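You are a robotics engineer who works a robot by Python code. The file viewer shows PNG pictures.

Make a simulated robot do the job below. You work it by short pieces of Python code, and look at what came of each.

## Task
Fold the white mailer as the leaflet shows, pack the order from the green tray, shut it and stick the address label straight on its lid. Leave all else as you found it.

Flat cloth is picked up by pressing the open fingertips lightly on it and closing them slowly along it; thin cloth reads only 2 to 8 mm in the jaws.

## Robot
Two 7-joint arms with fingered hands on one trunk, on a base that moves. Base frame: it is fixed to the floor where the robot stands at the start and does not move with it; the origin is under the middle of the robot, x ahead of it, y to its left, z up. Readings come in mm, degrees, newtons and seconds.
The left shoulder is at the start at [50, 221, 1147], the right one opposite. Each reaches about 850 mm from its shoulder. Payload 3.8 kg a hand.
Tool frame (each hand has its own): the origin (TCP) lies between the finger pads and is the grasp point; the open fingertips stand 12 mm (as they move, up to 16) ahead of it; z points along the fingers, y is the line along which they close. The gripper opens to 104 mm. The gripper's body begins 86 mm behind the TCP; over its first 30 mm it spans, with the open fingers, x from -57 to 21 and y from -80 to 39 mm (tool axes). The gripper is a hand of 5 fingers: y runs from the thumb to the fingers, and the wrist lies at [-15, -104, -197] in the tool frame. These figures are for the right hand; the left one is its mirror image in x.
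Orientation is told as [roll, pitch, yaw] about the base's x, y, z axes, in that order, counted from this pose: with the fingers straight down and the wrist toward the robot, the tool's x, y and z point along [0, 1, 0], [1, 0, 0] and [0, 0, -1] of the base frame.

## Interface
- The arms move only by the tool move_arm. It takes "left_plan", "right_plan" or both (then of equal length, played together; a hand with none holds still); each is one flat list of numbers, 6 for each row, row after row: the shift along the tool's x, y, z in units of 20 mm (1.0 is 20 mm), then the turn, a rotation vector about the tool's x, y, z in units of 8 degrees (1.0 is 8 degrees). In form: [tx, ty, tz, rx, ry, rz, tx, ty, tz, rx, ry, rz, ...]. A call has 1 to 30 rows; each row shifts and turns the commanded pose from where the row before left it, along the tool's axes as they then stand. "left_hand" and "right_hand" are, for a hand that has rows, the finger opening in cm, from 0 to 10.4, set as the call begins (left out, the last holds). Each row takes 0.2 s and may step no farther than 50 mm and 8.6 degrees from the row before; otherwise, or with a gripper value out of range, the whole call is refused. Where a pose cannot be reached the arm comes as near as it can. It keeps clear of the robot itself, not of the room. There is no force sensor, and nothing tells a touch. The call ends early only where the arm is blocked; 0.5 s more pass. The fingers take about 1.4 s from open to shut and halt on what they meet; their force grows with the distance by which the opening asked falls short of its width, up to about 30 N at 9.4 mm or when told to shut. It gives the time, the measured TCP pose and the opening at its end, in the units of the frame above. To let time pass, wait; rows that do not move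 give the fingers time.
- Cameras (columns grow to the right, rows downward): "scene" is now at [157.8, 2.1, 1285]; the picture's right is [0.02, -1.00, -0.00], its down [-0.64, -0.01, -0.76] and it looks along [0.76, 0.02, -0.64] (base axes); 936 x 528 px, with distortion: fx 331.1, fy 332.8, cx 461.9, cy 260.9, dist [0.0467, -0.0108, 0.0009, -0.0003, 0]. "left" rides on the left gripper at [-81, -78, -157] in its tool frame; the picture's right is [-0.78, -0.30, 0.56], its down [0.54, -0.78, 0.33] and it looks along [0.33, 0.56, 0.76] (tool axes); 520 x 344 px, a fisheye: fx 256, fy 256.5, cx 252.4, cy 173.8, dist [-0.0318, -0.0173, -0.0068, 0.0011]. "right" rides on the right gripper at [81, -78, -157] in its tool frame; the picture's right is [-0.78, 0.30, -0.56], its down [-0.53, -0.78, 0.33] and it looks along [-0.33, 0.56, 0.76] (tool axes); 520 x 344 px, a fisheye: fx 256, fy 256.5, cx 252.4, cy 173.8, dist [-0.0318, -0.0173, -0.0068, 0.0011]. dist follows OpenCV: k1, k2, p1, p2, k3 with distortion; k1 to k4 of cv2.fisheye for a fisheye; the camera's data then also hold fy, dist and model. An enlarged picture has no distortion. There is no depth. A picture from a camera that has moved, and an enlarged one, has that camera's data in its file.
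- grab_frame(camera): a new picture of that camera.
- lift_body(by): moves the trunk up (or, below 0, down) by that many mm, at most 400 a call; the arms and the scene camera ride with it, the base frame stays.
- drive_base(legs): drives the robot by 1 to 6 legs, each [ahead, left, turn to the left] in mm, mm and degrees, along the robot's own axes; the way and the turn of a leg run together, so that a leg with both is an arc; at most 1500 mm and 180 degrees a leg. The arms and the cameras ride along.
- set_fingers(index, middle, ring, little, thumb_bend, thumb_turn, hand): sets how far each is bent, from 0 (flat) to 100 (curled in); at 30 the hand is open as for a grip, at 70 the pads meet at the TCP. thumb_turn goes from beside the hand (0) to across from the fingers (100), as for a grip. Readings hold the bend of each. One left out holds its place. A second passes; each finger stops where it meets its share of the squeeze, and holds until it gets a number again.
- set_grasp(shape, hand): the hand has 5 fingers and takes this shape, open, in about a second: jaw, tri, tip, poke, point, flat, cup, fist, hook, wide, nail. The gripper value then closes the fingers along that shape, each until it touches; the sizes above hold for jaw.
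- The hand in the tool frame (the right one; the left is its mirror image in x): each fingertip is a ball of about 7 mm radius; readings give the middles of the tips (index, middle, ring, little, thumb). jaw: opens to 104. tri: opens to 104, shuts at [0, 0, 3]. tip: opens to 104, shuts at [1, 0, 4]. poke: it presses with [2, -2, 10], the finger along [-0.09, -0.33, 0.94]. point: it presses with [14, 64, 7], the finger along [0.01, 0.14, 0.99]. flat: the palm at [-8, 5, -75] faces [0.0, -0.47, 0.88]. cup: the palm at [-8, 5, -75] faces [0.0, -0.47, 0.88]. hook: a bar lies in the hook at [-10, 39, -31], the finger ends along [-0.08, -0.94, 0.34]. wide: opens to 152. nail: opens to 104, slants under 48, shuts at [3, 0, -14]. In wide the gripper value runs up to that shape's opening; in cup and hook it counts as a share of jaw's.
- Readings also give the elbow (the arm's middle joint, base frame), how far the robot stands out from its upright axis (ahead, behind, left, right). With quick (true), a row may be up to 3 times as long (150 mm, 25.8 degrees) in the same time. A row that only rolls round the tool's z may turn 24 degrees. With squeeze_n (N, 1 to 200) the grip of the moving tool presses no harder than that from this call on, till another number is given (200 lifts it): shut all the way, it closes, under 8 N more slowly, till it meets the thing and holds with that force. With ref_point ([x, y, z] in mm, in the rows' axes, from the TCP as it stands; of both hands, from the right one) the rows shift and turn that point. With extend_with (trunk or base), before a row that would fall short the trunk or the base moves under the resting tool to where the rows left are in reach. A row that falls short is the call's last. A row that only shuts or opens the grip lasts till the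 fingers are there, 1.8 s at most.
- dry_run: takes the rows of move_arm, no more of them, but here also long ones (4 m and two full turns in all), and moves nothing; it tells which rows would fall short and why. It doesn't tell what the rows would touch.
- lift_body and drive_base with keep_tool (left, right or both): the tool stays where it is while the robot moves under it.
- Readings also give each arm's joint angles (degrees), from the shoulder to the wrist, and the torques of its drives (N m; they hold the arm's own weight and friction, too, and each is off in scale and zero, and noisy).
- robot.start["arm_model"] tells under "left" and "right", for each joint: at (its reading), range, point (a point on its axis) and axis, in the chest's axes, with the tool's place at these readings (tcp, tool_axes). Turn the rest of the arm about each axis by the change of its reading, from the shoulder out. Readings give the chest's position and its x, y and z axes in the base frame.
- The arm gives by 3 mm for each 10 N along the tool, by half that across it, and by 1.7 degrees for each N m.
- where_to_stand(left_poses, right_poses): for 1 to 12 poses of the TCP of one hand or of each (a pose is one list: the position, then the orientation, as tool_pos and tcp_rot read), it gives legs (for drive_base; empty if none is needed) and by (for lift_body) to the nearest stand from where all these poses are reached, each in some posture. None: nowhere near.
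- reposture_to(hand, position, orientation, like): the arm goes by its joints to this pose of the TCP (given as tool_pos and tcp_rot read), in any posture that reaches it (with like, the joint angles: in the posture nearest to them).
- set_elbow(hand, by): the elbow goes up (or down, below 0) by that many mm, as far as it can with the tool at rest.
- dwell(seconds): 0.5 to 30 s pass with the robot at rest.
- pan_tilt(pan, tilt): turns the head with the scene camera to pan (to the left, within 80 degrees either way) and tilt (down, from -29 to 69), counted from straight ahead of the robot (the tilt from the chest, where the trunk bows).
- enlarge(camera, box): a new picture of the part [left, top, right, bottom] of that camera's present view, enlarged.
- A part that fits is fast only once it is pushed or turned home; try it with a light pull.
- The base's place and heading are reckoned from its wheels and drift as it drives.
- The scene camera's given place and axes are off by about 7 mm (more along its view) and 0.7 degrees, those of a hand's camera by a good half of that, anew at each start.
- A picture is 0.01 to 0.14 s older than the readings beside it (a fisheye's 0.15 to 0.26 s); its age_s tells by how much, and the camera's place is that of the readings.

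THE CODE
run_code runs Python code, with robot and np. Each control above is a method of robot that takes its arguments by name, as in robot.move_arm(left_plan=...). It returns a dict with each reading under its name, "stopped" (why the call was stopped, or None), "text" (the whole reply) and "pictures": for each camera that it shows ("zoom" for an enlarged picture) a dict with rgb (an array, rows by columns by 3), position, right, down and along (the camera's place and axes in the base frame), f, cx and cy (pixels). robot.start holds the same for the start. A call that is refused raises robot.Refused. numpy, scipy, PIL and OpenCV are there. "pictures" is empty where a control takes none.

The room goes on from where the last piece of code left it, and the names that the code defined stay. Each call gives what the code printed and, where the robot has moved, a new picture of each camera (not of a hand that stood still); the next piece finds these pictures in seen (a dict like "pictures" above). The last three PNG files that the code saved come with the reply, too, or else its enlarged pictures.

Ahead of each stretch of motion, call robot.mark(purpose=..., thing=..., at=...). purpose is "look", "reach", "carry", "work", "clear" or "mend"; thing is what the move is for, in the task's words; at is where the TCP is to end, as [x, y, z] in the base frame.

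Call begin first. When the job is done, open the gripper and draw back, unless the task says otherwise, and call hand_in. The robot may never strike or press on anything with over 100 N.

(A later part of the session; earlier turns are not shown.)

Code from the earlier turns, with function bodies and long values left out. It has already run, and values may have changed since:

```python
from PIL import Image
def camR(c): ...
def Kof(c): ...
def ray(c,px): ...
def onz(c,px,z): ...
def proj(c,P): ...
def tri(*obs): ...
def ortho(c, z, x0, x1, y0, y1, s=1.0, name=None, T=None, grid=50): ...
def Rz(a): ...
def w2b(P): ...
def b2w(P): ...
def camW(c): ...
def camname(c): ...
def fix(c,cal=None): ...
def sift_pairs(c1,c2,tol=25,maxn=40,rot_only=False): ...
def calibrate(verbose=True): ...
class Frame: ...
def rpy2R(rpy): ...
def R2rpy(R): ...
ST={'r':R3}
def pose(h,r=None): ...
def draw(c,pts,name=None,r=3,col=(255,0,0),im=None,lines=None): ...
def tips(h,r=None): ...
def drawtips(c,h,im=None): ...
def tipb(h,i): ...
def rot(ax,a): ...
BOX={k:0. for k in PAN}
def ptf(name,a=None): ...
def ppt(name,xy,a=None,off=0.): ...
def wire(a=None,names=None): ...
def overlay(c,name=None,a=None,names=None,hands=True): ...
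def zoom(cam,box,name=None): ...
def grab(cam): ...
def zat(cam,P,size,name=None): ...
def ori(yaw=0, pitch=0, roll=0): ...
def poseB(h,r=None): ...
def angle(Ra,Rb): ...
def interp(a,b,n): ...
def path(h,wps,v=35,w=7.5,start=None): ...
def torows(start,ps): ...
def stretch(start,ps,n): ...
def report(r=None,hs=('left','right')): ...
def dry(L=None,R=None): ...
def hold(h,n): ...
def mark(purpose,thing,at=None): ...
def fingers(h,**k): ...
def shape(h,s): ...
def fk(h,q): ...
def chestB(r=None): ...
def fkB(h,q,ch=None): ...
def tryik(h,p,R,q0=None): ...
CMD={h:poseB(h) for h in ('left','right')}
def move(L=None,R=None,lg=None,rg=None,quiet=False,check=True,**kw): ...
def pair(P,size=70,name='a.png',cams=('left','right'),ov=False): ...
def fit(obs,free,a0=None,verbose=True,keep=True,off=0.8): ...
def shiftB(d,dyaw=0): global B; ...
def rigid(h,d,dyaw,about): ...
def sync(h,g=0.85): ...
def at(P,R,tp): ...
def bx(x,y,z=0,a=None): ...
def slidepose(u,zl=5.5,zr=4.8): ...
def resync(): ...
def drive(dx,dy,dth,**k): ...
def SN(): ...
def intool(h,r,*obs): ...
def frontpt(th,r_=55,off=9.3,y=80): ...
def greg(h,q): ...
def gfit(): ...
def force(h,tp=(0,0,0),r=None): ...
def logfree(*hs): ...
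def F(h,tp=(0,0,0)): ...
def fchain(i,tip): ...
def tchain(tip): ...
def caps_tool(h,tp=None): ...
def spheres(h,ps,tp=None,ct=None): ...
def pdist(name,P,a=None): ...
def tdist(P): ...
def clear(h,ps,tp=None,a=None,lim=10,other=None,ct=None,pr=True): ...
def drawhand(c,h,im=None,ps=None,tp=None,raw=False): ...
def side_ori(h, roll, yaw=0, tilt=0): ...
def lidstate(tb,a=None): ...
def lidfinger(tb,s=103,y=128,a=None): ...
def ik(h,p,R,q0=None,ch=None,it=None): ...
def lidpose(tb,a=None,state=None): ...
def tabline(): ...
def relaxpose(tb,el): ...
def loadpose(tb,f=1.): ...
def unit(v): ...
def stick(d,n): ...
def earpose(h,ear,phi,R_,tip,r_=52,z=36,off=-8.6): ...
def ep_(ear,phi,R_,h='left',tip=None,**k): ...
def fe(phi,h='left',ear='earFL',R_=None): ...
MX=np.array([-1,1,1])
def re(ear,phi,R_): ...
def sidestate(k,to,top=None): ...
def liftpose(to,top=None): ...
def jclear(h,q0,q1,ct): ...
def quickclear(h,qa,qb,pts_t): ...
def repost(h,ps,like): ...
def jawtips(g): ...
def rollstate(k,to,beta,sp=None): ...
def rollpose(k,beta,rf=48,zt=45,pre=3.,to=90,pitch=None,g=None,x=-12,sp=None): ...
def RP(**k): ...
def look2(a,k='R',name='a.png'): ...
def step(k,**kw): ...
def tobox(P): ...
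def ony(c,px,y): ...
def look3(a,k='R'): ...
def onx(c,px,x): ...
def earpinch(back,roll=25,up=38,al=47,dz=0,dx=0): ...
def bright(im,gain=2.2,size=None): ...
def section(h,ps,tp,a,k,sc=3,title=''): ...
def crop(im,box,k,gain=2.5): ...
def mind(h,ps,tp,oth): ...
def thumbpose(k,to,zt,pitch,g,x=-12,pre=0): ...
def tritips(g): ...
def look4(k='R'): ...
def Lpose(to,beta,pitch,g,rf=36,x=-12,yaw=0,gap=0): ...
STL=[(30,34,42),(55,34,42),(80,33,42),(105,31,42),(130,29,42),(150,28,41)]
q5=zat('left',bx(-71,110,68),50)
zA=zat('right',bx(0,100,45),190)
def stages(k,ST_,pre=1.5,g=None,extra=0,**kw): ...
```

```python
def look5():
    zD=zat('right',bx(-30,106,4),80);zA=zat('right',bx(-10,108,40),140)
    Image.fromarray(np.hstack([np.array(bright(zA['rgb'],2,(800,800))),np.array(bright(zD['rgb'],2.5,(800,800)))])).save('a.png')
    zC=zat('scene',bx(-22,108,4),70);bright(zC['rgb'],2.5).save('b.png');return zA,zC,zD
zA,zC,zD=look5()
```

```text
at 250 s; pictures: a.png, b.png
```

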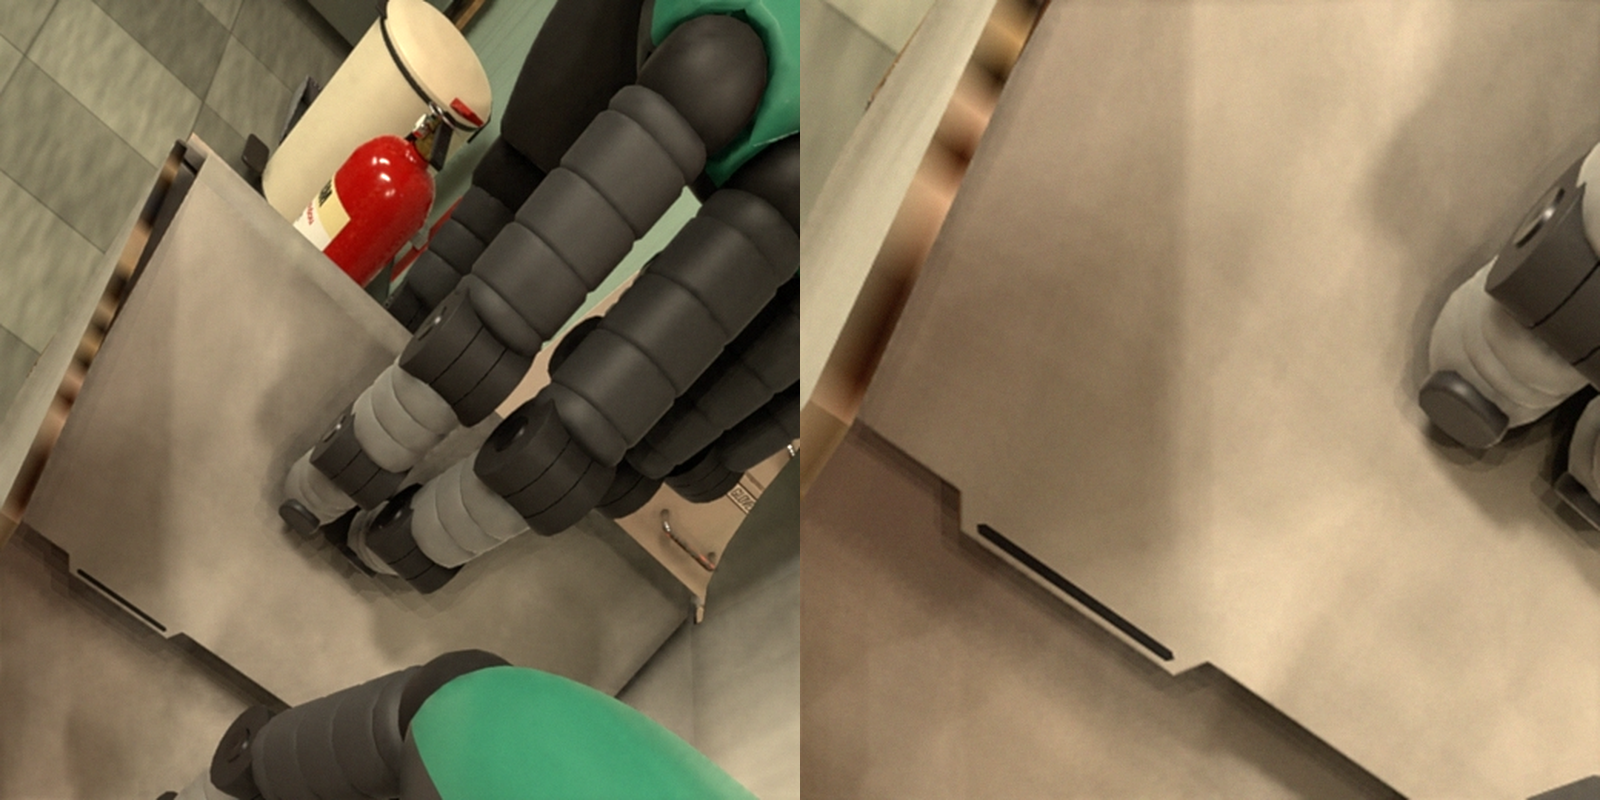

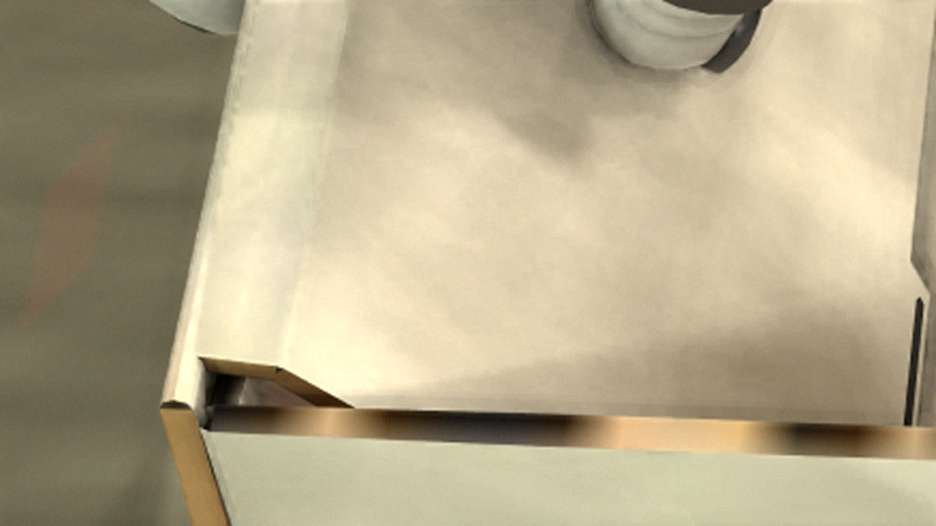

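```python
A=[onx(zC,p,-72) for p in [(198,357),(274,367),(282,369),(355,408)]];d=A[1]-A[0];e=A[3]-A[2];print(np.array(A),np.degrees(np.arctan2(-d[1],d[2])),np.degrees(np.arctan2(-e[1],e[2])))
q1=zat('right',bx(71,108,62),50);q2=zat('right',bx(-71,104,60),50)
Image.fromarray(np.hstack([np.array(bright(q['rgb'],2,(800,800))) for q in (q1,q2)])).save('a.png')
zC2=zat('scene',bx(0,85,40),230);overlay(zC2,'b.png',rollstate('L',90,143,104))
print(ST['r']['text'])
```

```text
[[-72.  114.1  66.5]
 [-72.  108.4  65.7]
 [-72.  107.8  65.5]
 [-72.  102.8  60.4]] 98.08895326238529 135.8181097279075
t: 246.8
left_tool_pos: [637.8, 1077.8, 899.5]
left_tcp_rot: [0.1, -13.1, -115.0]
left_finger_gap: 30.6
left_shape: tri
left_bend: [58.0, 59.0, 97.0, 98.0, 60.0, 100.0]
left_fingertips: [[-8.3, 23.0, 4.2], [9.7, 23.1, 2.7], [24.1, -7.1, -58.5], [35.6, -8.0, -64.3], [-2.0, -18.5, 2.4]]
left_joint angles: [38.4, 43.2, -31.0, 110.8, 94.1, -78.3, -50.9]
left_joint torques: [10.13, 4.47, 5.17, 2.86, -0.23, -0.32, 0.03]
left_elbow: [543.3, 1465.7, 970.1]
right_tool_pos: [589.0, 955.5, 864.6]
right_tcp_rot: [0.1, -0.1, 61.8]
right_finger_gap: 44.7
right_shape: tri
right_bend: [53.0, 55.0, 98.0, 99.0, 51.0, 100.0]
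right_fingertips: [[9.4, 28.4, 2.4], [-9.7, 27.6, 3.4], [-25.5, -6.3, -59.9], [-37.5, -8.0, -65.6], [-0.2, -29.4, 1.8]]
right_joint angles: [41.3, 35.8, -39.8, 113.6, 71.7, -80.4, -31.4]
right_joint torques: [2.77, 4.03, -0.55, -0.42, -1.26, -0.63, -0.45]
right_elbow: [266.4, 729.6, 956.4]
left joints allow a turn about the tool's z of: [150.0, -120.0]
trunk travel left (down, up): [-228.0, 228.0]
robot x, y, heading: [217.2, 1154.9, -21.9]
stands out: [494.0, 388.0, 489.0, 454.0]
chest position: [225.4, 1153.1, 1155.5]
chest axes: [[0.9199, -0.3681, -0.1354], [0.3716, 0.9284, 0.0003], [0.1256, -0.0506, 0.9908]]
head pan, tilt: [0.1, 42.0]
at 251 s; pictures: a.png, b.png
```

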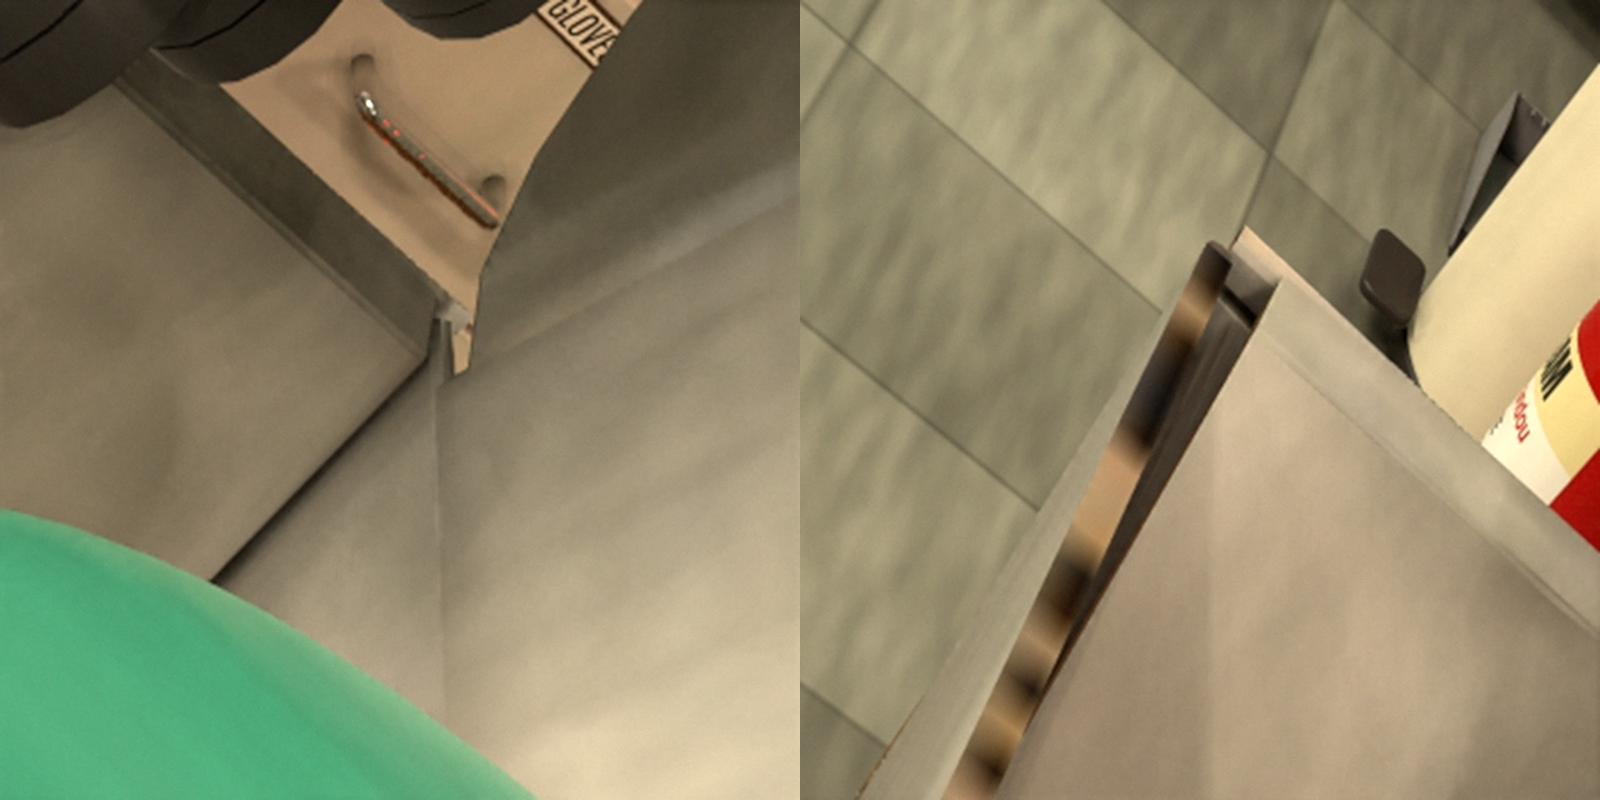

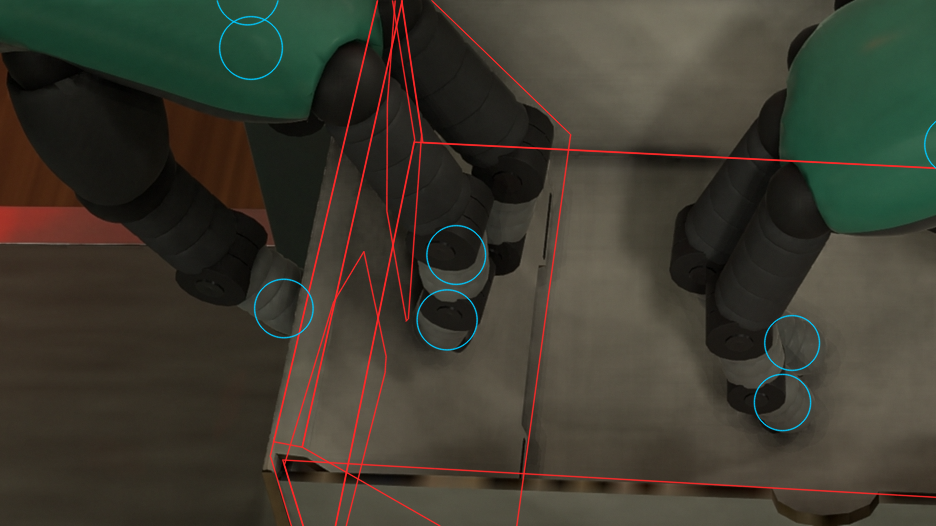

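```python
p2,R2=CMD['left']
move(L=[(p2+np.array([0,-1,-d]),R2) for d in (3,6,9,9)],lg=0.0,quiet=True)
r=ST['r'];print(r['left_finger_gap'],r['left_fingertips'],poseB('left')[0],poseB('left')[0]-CMD['left'][0],force('left'))
```

```text
20.8 [[-8.3, 15.5, 4.0], [9.0, 15.6, 3.0], [25.2, -6.2, -61.5], [36.4, -7.0, -66.9], [0.0, -12.1, 1.2]] [ -0.3 101.4  43.6] [-1.6  0.5  6. ] [  1.8  -3.5 -13.8]
at 253 s; pictures: scene, left
```

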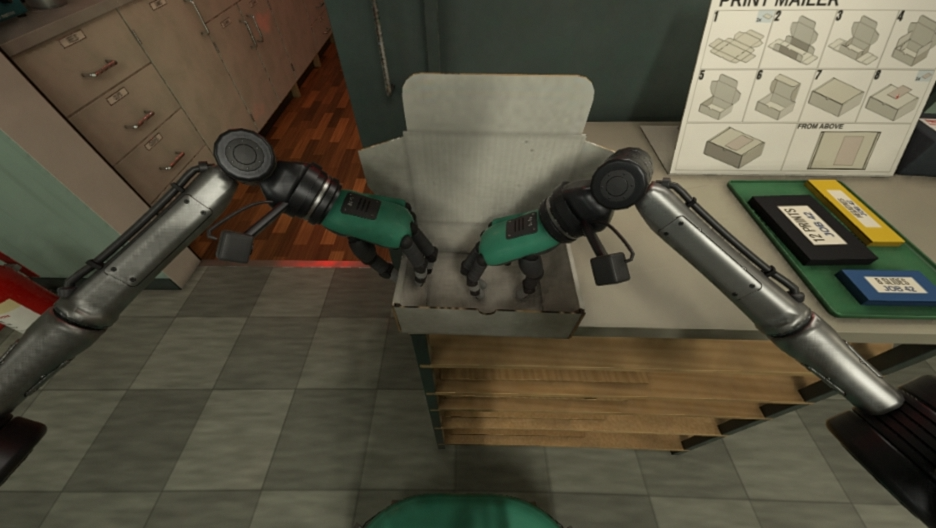

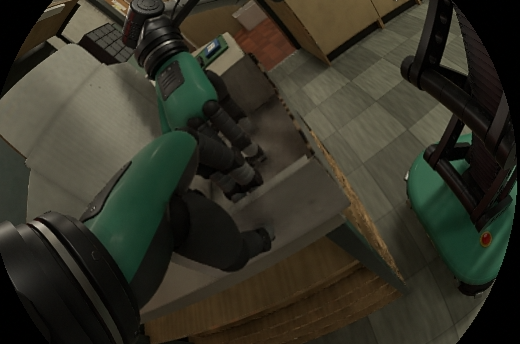

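```python
zA,zC,zD=look5()
```

```text
at 253 s; pictures: a.png, b.png
```

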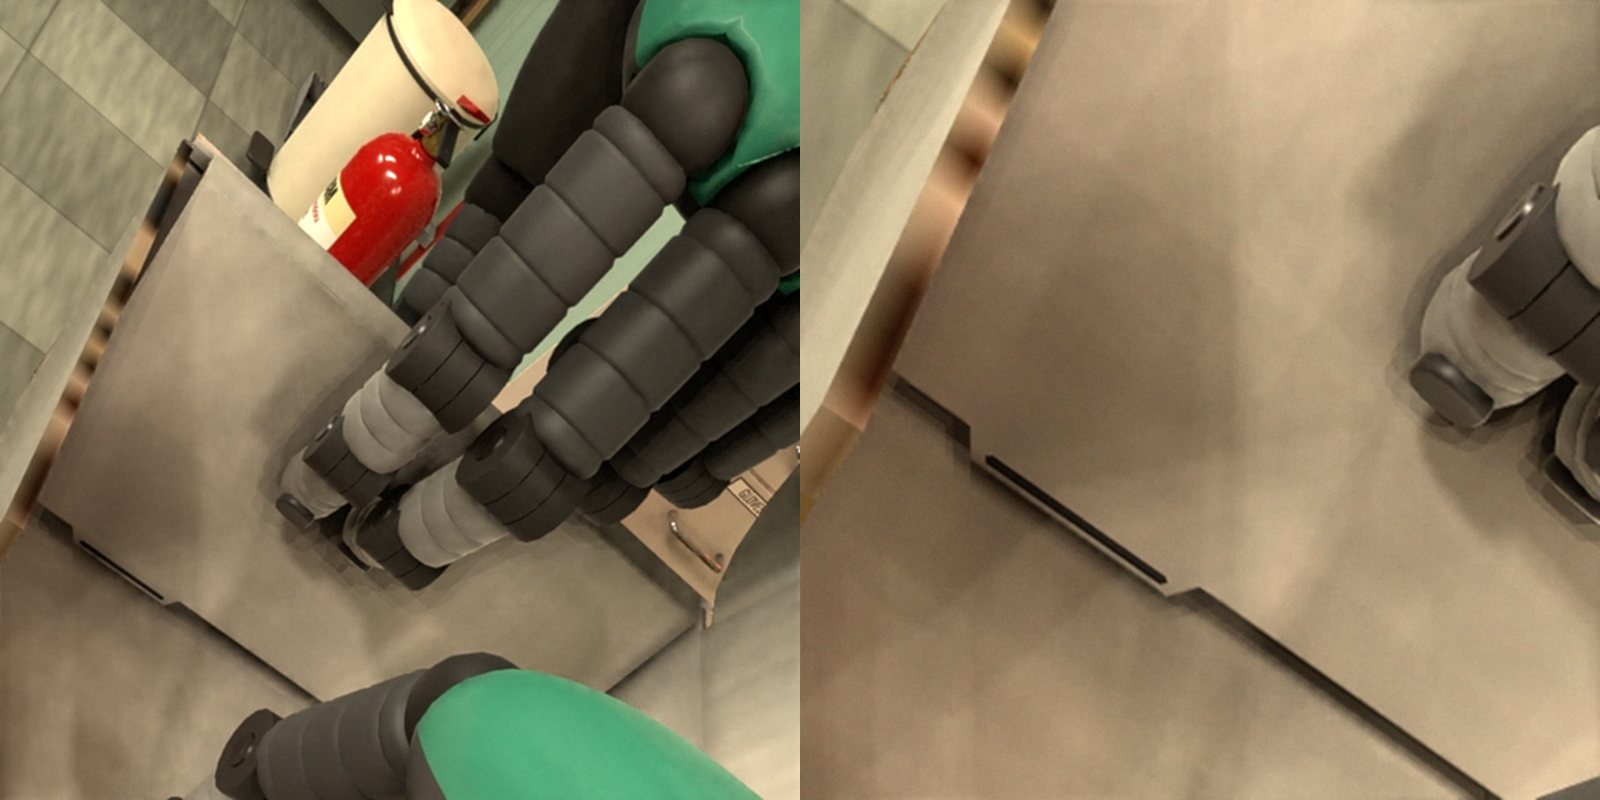

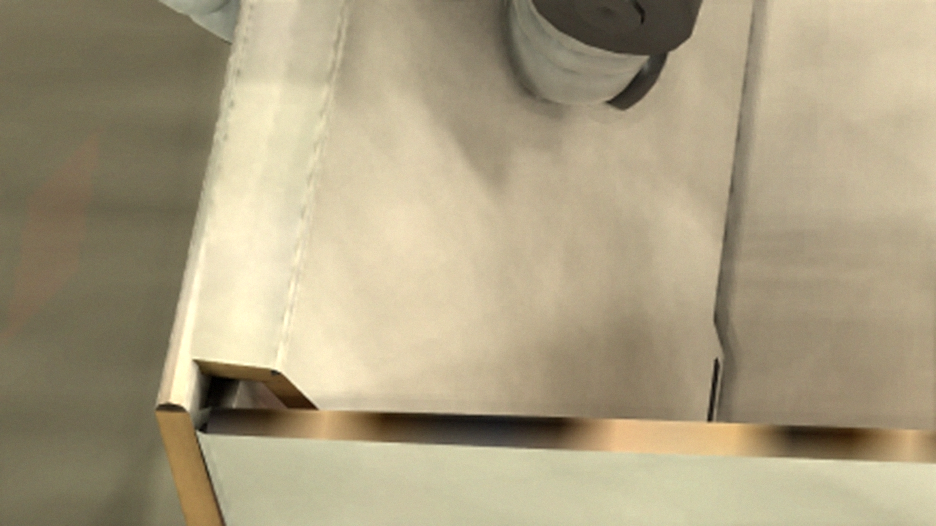

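```python
move(L=[(p2+np.array([0,0,-d]),R2) for d in (6,4,3,3,3)],lg=0.0,squeeze_n=200,quiet=True)
r=ST['r'];print(r['left_finger_gap'],r['left_fingertips'],poseB('left')[0],poseB('left')[0]-CMD['left'][0],force('left'))
```

```text
18.6 [[-8.8, 15.9, 2.6], [9.0, 15.8, 3.2], [25.4, -5.2, -64.3], [36.7, -6.5, -69.0], [0.0, -12.1, 1.2]] [ -0.2 103.4  45.6] [-1.5  1.6  2. ] [ 0.7 -0.3 -3.7]
at 254 s; pictures: scene
```

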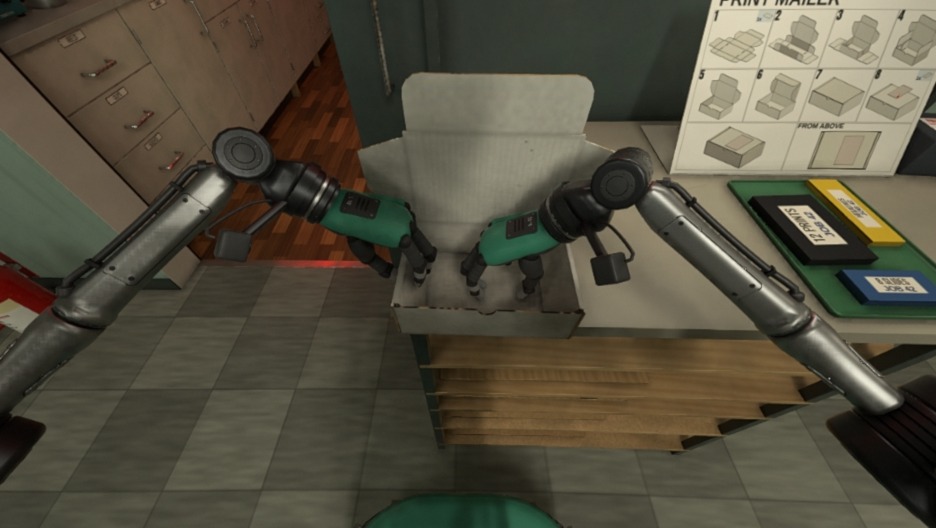

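```python
zA,zC,zD=look5()
```

```text
at 254 s; pictures: a.png, b.png
```

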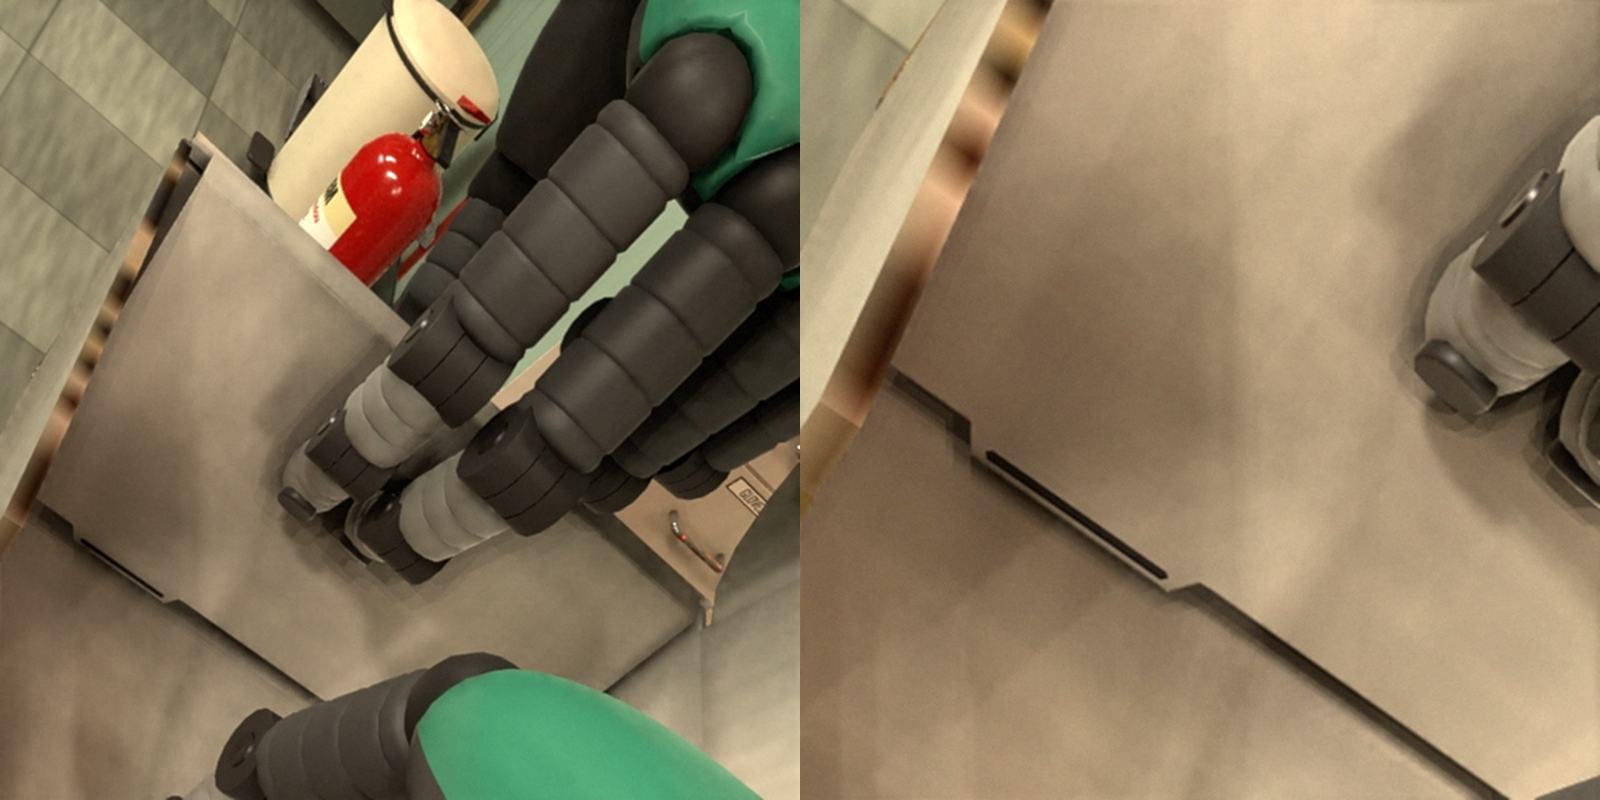

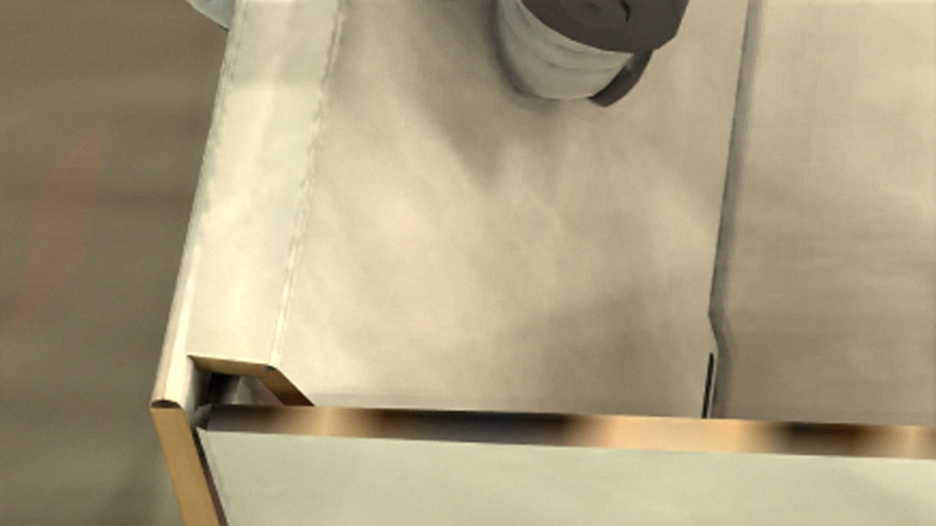

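```python
fingers('left',index=76,middle=76,thumb_bend=76);r=ST['r'];print(r['left_finger_gap'],poseB('left')[0],poseB('left')[0]-CMD['left'][0],force('left'),force('right'))
```

```text
left [66.0, 66.0, 100.0, 100.0, 70.0, 100.0] [[-5.5, 14.3, 2.9], [12.0, 14.3, 1.4], [25.4, -5.2, -64.3], [37.1, -5.7, -69.9], [0.7, -13.8, 5.0]] None
13.0 [ -2.  103.4  46.1] [-3.4  1.5  2.5] [ 4.2 -3.  -8.2] [  0.2   2.5 -23.7]
at 255 s; pictures: scene, left
```

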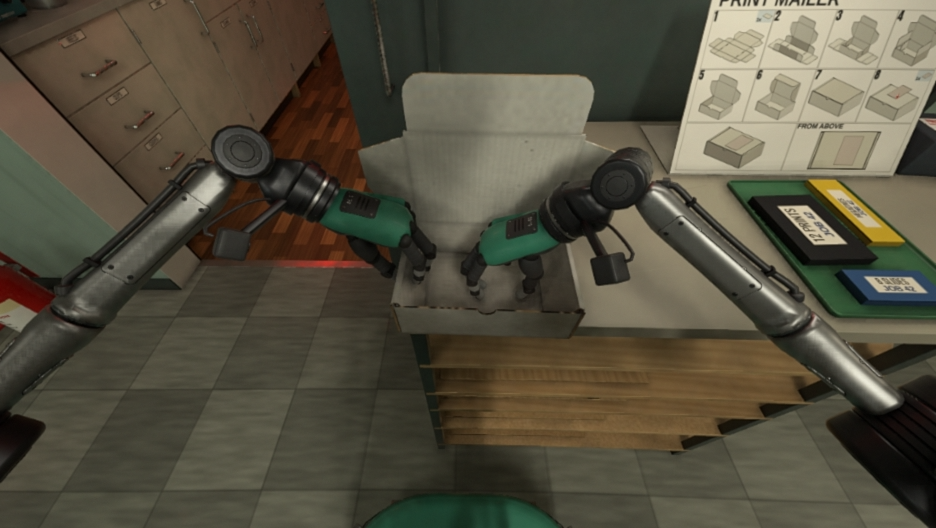

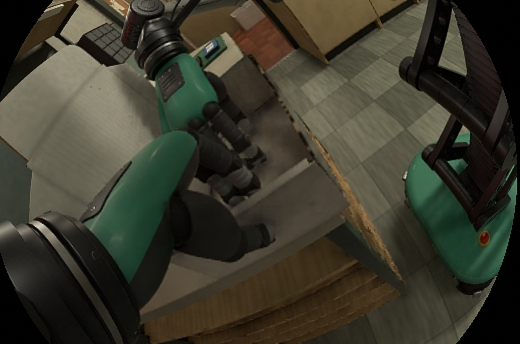

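```python
zA,zC,zD=look5()
```

```text
at 255 s; pictures: a.png, b.png
```

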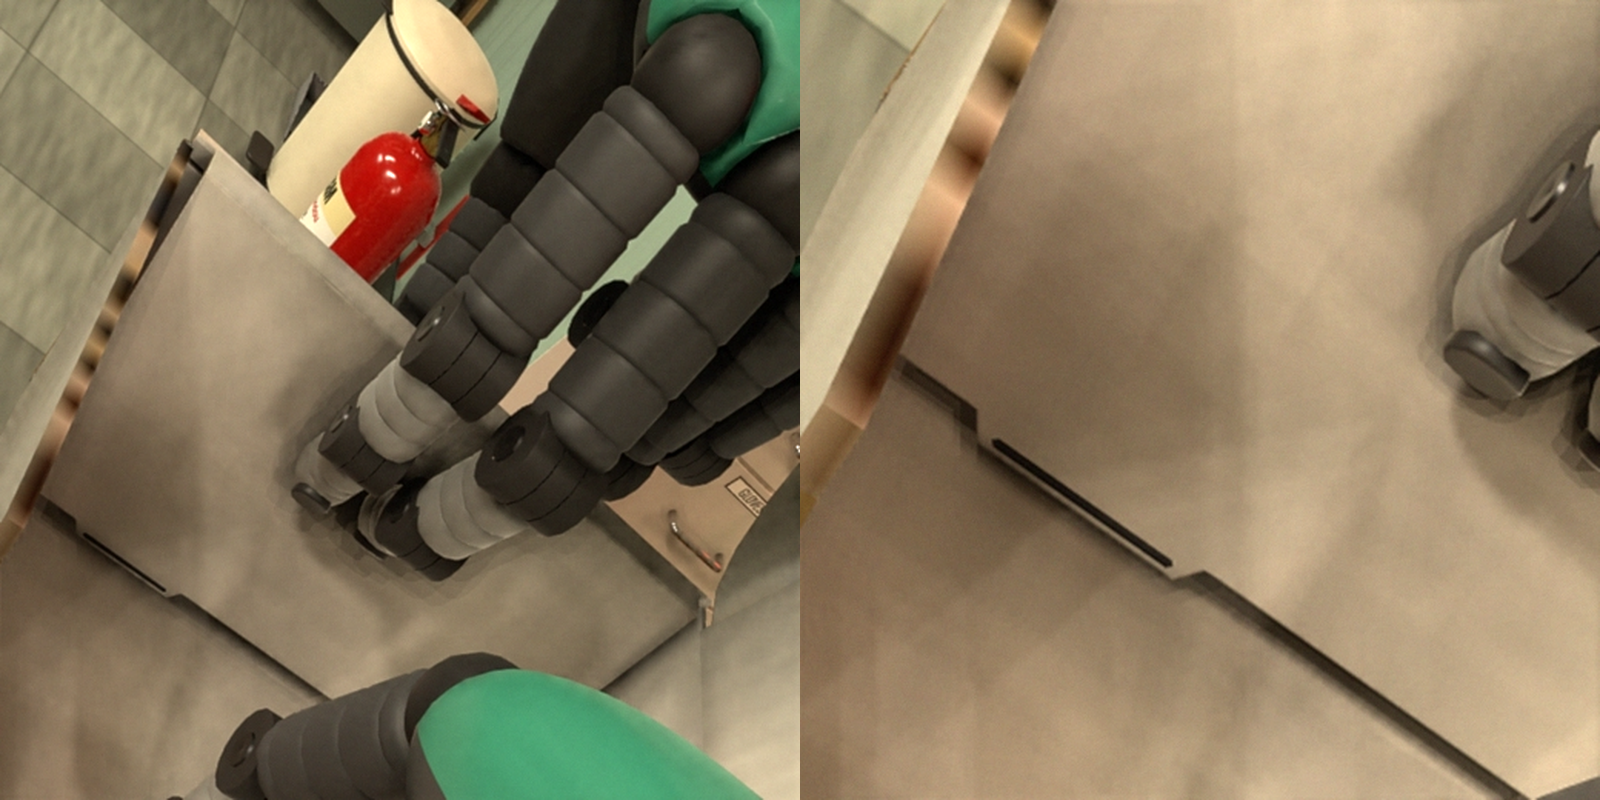

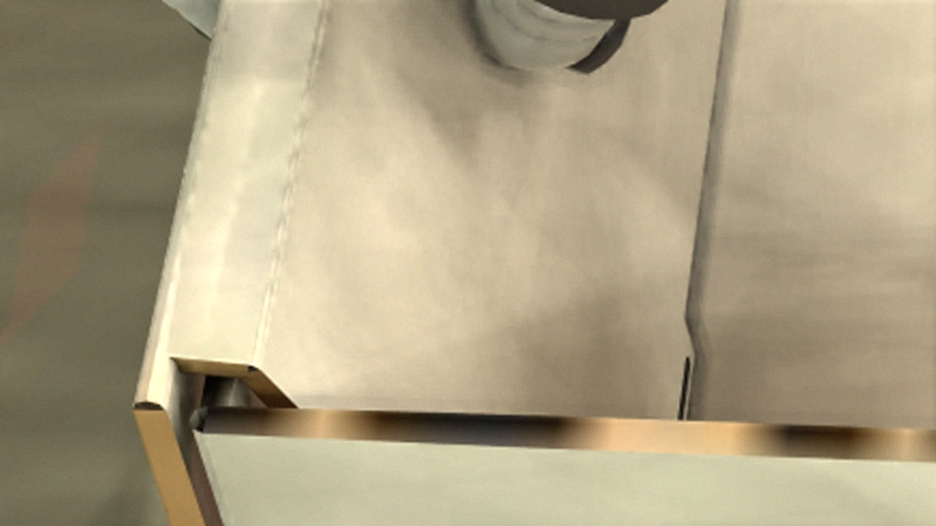

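```python
wl=[thumbpose('L',89,38,p,g,x=-12)[0] for p,g in [(22,40),(36,60),(70,60)]]
for w,g in zip(wl,(40,60,60)): clear('left',w,tritips(g)*MX,rollstate('L',89,130,90),lim=10,other=spheres('right',poseB('right')))
mark('mend','mailer left side wall (back it with the thumb)',wl[-1][0])
move(L=path('left',wl,v=14,w=7.5),lg=6.0,quiet=True)
r=ST['r'];print(r['left_finger_gap'],r['left_fingertips'],poseB('left')[0]-CMD['left'][0],force('left'),force('right'))
```

```text
left outL/thumb3 0, inL/index3 6, earFL/thumb3 6, inL/middle3 6, spL/ring2 7, inL/ring2 7, outL/ring2 8, spL/ring3 9, inL/ring3 9
   left outL/thumb3 0, earFL/thumb3 6
   left outL/thumb3 0, earFL/thumb3 6
60.0 [[-8.2, 37.4, 5.1], [8.8, 36.7, 3.7], [24.9, -6.3, -55.8], [36.4, -8.1, -61.9], [0.1, -38.8, 2.4]] [-3.1  1.4 -0.9] [ 0.1 -2.   0.9] [  1.6   2.9 -24.2]
at 257 s; pictures: scene, left
```

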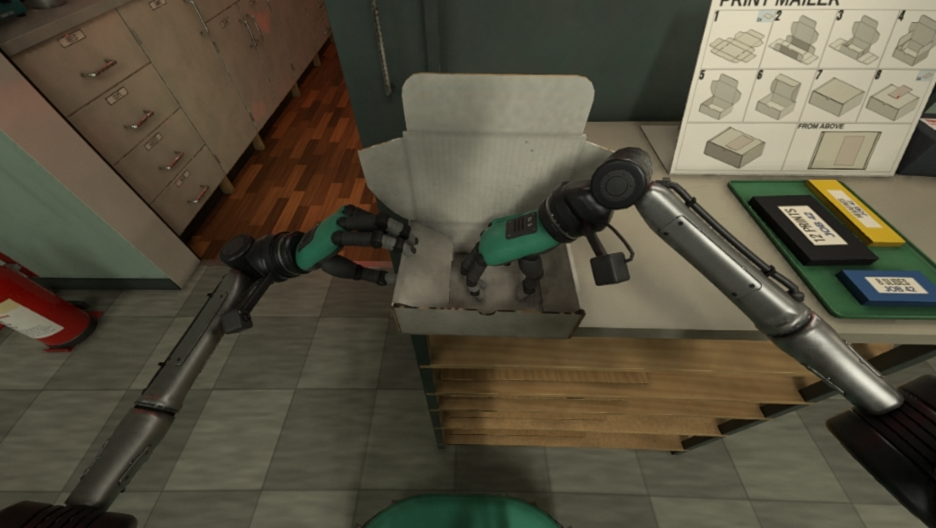

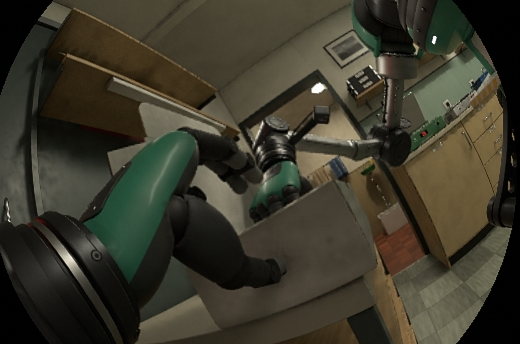

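```python
a=rollstate('L',89,130,88);zC2=zat('scene',bx(0,70,40),260);overlay(zC2,'b.png',a)
zA=zat('right',bx(0,80,40),190);Image.fromarray(overlay(zA,None,a)).resize((900,900)).save('a.png');zC=zat('scene',bx(-71,108,68),60,'c.png')
```

```text
at 257 s; pictures: b.png, a.png, c.png
```

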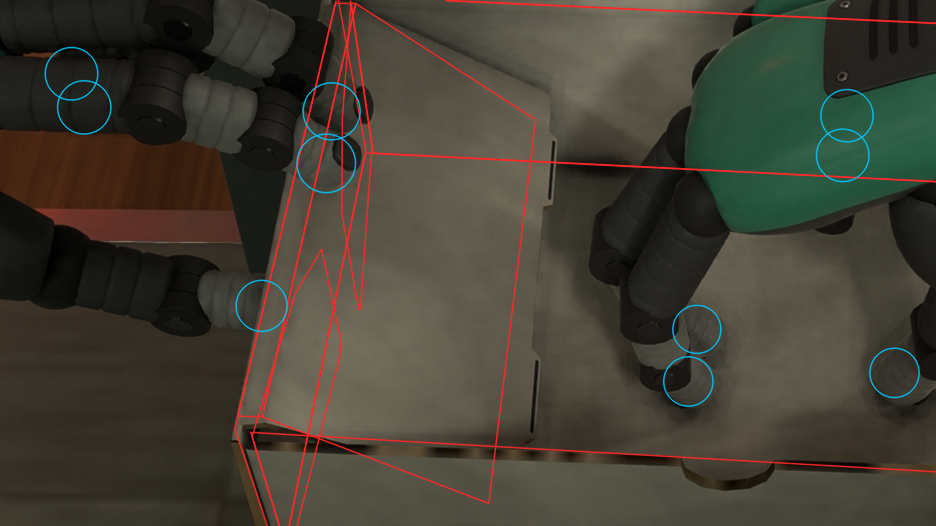

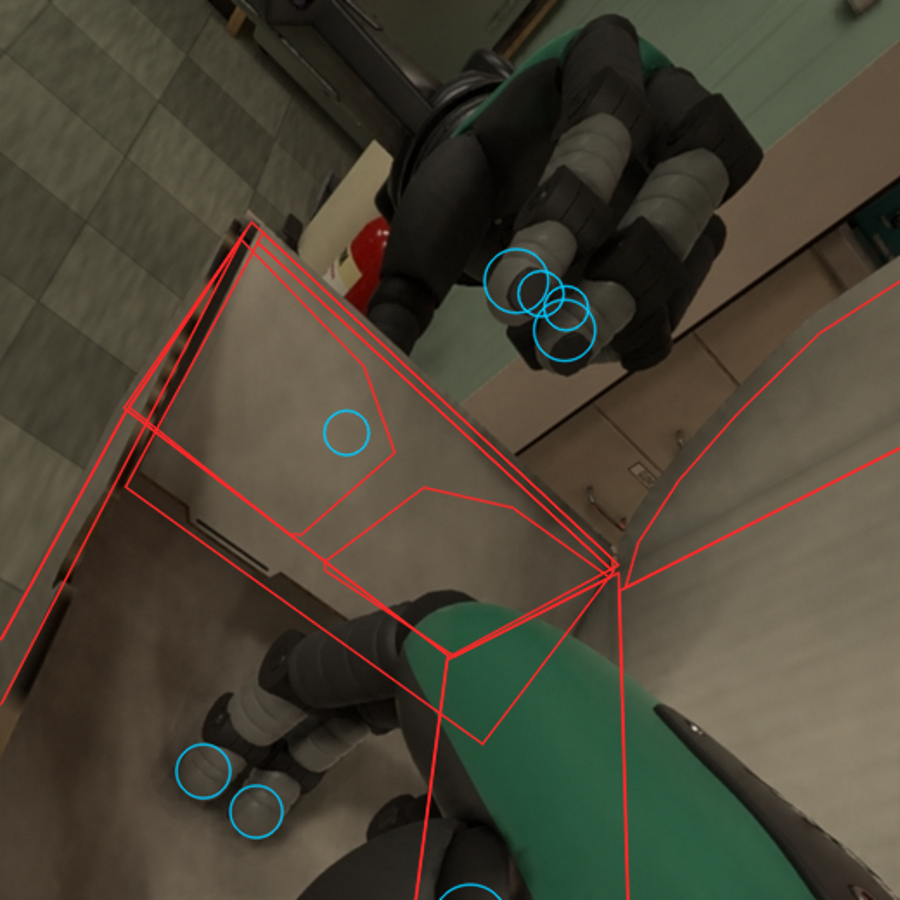

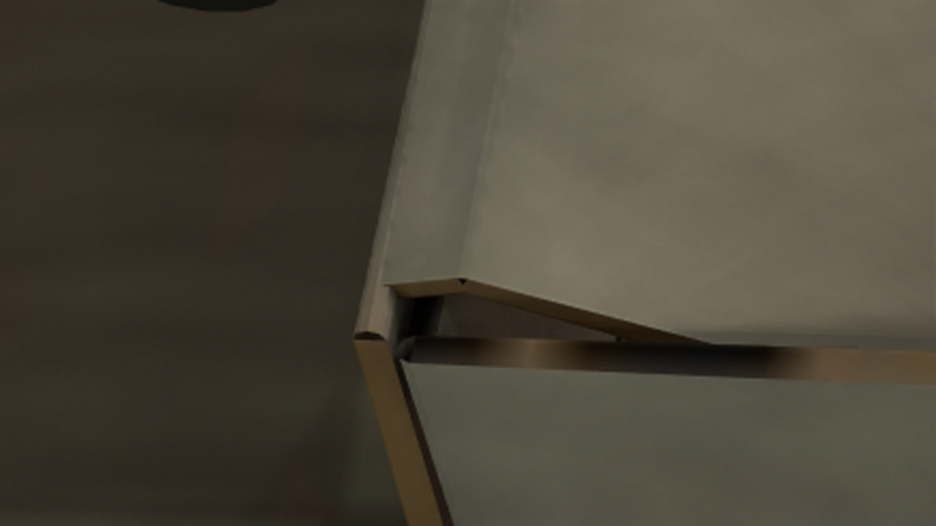

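```python
Rp=ori(90+BOX['yaw'],29)
def pushpose(beta,sp,rf,gap=0,x=-12):
    a=rollstate('L',90,beta,sp);return at(ppt('inL',(x,189+rf),a,off=-8.4-gap),Rp,[0,7,3.5]),a
PP=[pushpose(*v) for v in [(119,80,57,10),(119,80,57,0),(133,86,56,0),(147,92,55,0),(161,97,53,0)]]
w0=(np.array([1,-28,30.]),interp(CMD['right'],(np.zeros(3),Rp),4)[0][1]);w1=(np.array([0,-5,62.]),interp(CMD['right'],(np.zeros(3),Rp),4)[2][1])
PRp=path('right',[w0,w1,PP[0][0]],v=24)+path('right',[p for p,a in PP[1:]],v=12,start=PP[0][0])
oth=spheres('left',poseB('left'))
for ps in PRp[:7]: print(ps[0],end='');clear('right',ps,tritips(10),PP[0][1],lim=10,other=oth)
for ps,a in PP+[pushpose(179,80,50)]: print(ps[0],end='');clear('right',ps,tritips(0),a,lim=10,other=oth)
```

```text
[  2.  -30.   16.5]   right base/thumb3 3, base/middle3 4, base/index3 4, table/thumb3 5, table/middle3 6, table/index3 6
[  1. -28.  30.]   right 
[  0.5 -16.5  46. ]   right 
[ 0. -5. 62.]   right 
[-0.5 13.5 60.3]   right 
[-1.1 32.1 58.7]   right inL/middle3 10, inL/index3 10, other middle3/middle1 23
[-0.9 36.9 49.9]   right inL/middle3 -0, inL/index3 -0, inL/thumb3 5, inL/middle2 9, other middle3/middle1 21
[-1.1 32.1 58.7]   right inL/index3 10, inL/middle3 10, other middle3/middle1 26
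[-0.9 36.9 49.9]   right inL/index3 -0, inL/middle3 -0, inL/thumb3 2, inL/middle2 9, inL/index2 10, other middle3/middle1 24
[-0.7 44.1 37.5]   right inL/middle3 -0, inL/index3 -0, inL/thumb3 4, inL/middle2 6, inL/index2 7, other middle3/middle1 25
[-0.3 53.7 27.4]   right inL/middle3 -0, inL/index3 -0, inL/middle2 2, inL/index2 4, inL/thumb3 7, other middle3/middle1 25
[ 0.1 65.6 21.1]   right inL/middle2 -2, inL/middle3 -1, inL/index3 -0, inL/index2 0, inL/middle1 4, base/thumb3 5, table/thumb3 7, earBL/middle2 8, spL/middle1 9
[ 0.6 81.5 20.4]   right inL/middle1 -9, inL/middle2 -8, inL/middle3 -6, earFL/middle2 -5, inL/index2 -4, earFL/middle3 -4, inL/index1 -4, inL/index3 -3, earFL/index2 -3
at 257 s; pictures: none, as the robot has not moved
```

```python
oth=spheres('right',poseB('right'))
STJ=[(119,80,54,36),(140,90,54,28),(160,97,54,19),(179,80,55,13)]
for b,sp,rf,zt in STJ:
    ps,g,a,pt=rollpose('L',beta=b,sp=sp,rf=rf,zt=zt,pre=1);print(b,ps[0],'g %.0f p %.0f'%(g,pt));clear('left',ps,jawtips(g)*MX,a,lim=7,other=oth)
aR=rollstate('L',89,119,80);clear('left',poseB('left'),jawtips(104)*MX,aR,lim=15,other=oth)
wl=[thumbpose('L',88,38,p,g,x=-12,pre=-3)[0] for p,g in [(48,84),(26,70)]]
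for w,g in zip(wl,(84,70)): print(w[0]);clear('left',w,jawtips(g)*MX,aR,lim=12,other=oth)
```

```text
119 [ 0.6 80.4 48.3] g 52 p 13
   left outL/thumb3 -1, inL/index3 0, inL/middle3 0, inL/ring3 3, earFL/thumb3 5, other middle1/middle2 16
140 [ 0.8 84.9 35.3] g 41 p 5
   left outL/thumb3 -1, inL/index3 0, inL/middle3 0, inL/ring3 3, earFL/thumb3 5, other middle1/middle2 16
160 [ 1.  92.  24.5] g 26 p 1
   left outL/thumb3 -1, inL/index3 0, inL/middle3 0, inL/ring3 2, earFL/thumb3 5, outL/thumb2 6, other middle1/middle1 20
179 [  1.3 100.8  18.9] g 9 p 4
   left outL/thumb3 -1, earBL/ring3 -1, inL/index3 0, inL/middle3 0, inL/ring3 1, earBL/little3 1, earBL/middle3 1, inL/little3 1, earFL/index3 2
   left outL/thumb3 9, earFL/thumb3 14
[ 0.8 86.2 77.7]
   left outL/thumb3 4, earFL/thumb3 10
[ 0.6 80.3 59.9]
   left outL/thumb3 4, earFL/thumb3 10, other middle1/middle3 20
at 257 s; pictures: none, as the robot has not moved
```

```python
mark('mend','mailer left inner side panel (low pinch)',rollpose('L',beta=160,sp=97,rf=54,zt=19)[0][0])
shape('left','jaw')
move(L=path('left',wl,v=14,w=7.5),lg=7.0,quiet=True)
a=stages('L',STJ[:1],pre=1);a=stages('L',STJ[1:2],pre=1);a=stages('L',STJ[2:3],pre=1)
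print(ST['r']['left_fingertips'])
```

```text
left jaw 103.0 [31.0, 30.0, 37.0, 42.0, 33.0, 98.0] [[-6.0, 56.7, 3.1], [11.3, 59.1, 3.0], [27.3, 50.7, 2.3], [43.0, 46.2, -14.0], [0.3, -59.4, 0.7]] None
(119, 80, 54, 36) g 5.2 48.0 [-1.  84.3 46.8] [-1.6  3.8 -1.5] [ 0.1 -4.8  1.7]
(140, 90, 54, 28) g 4.1 35.0 [-1.8 87.  36. ] [-2.6  2.2  0.7] [ 0.2 -2.9 -2.7]
(160, 97, 54, 19) g 2.6 24.5 [-1.2 94.5 30.5] [-2.2  2.4  6. ] [  0.8  -6.4 -12.3]
[[-5.6, 14.2, 2.8], [10.8, 14.0, 1.9], [27.0, 13.7, 0.0], [43.5, 15.8, -11.4], [0.5, -19.6, 2.0]]
at 263 s; pictures: scene, left
```

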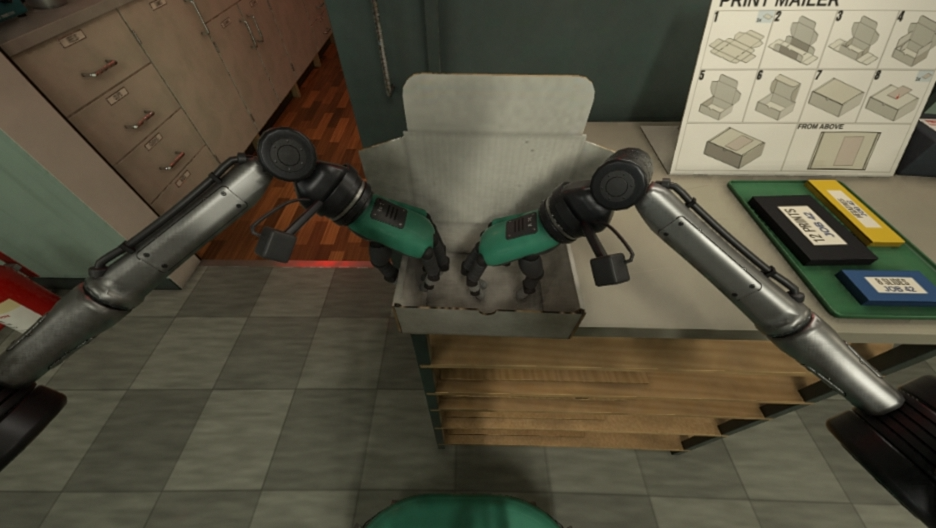

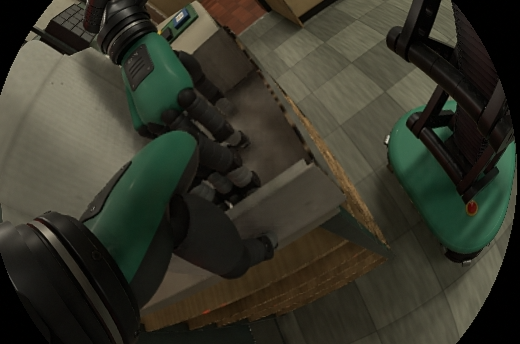

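```python
zA,zC,zD=look5()
```

```text
at 263 s; pictures: a.png, b.png
```

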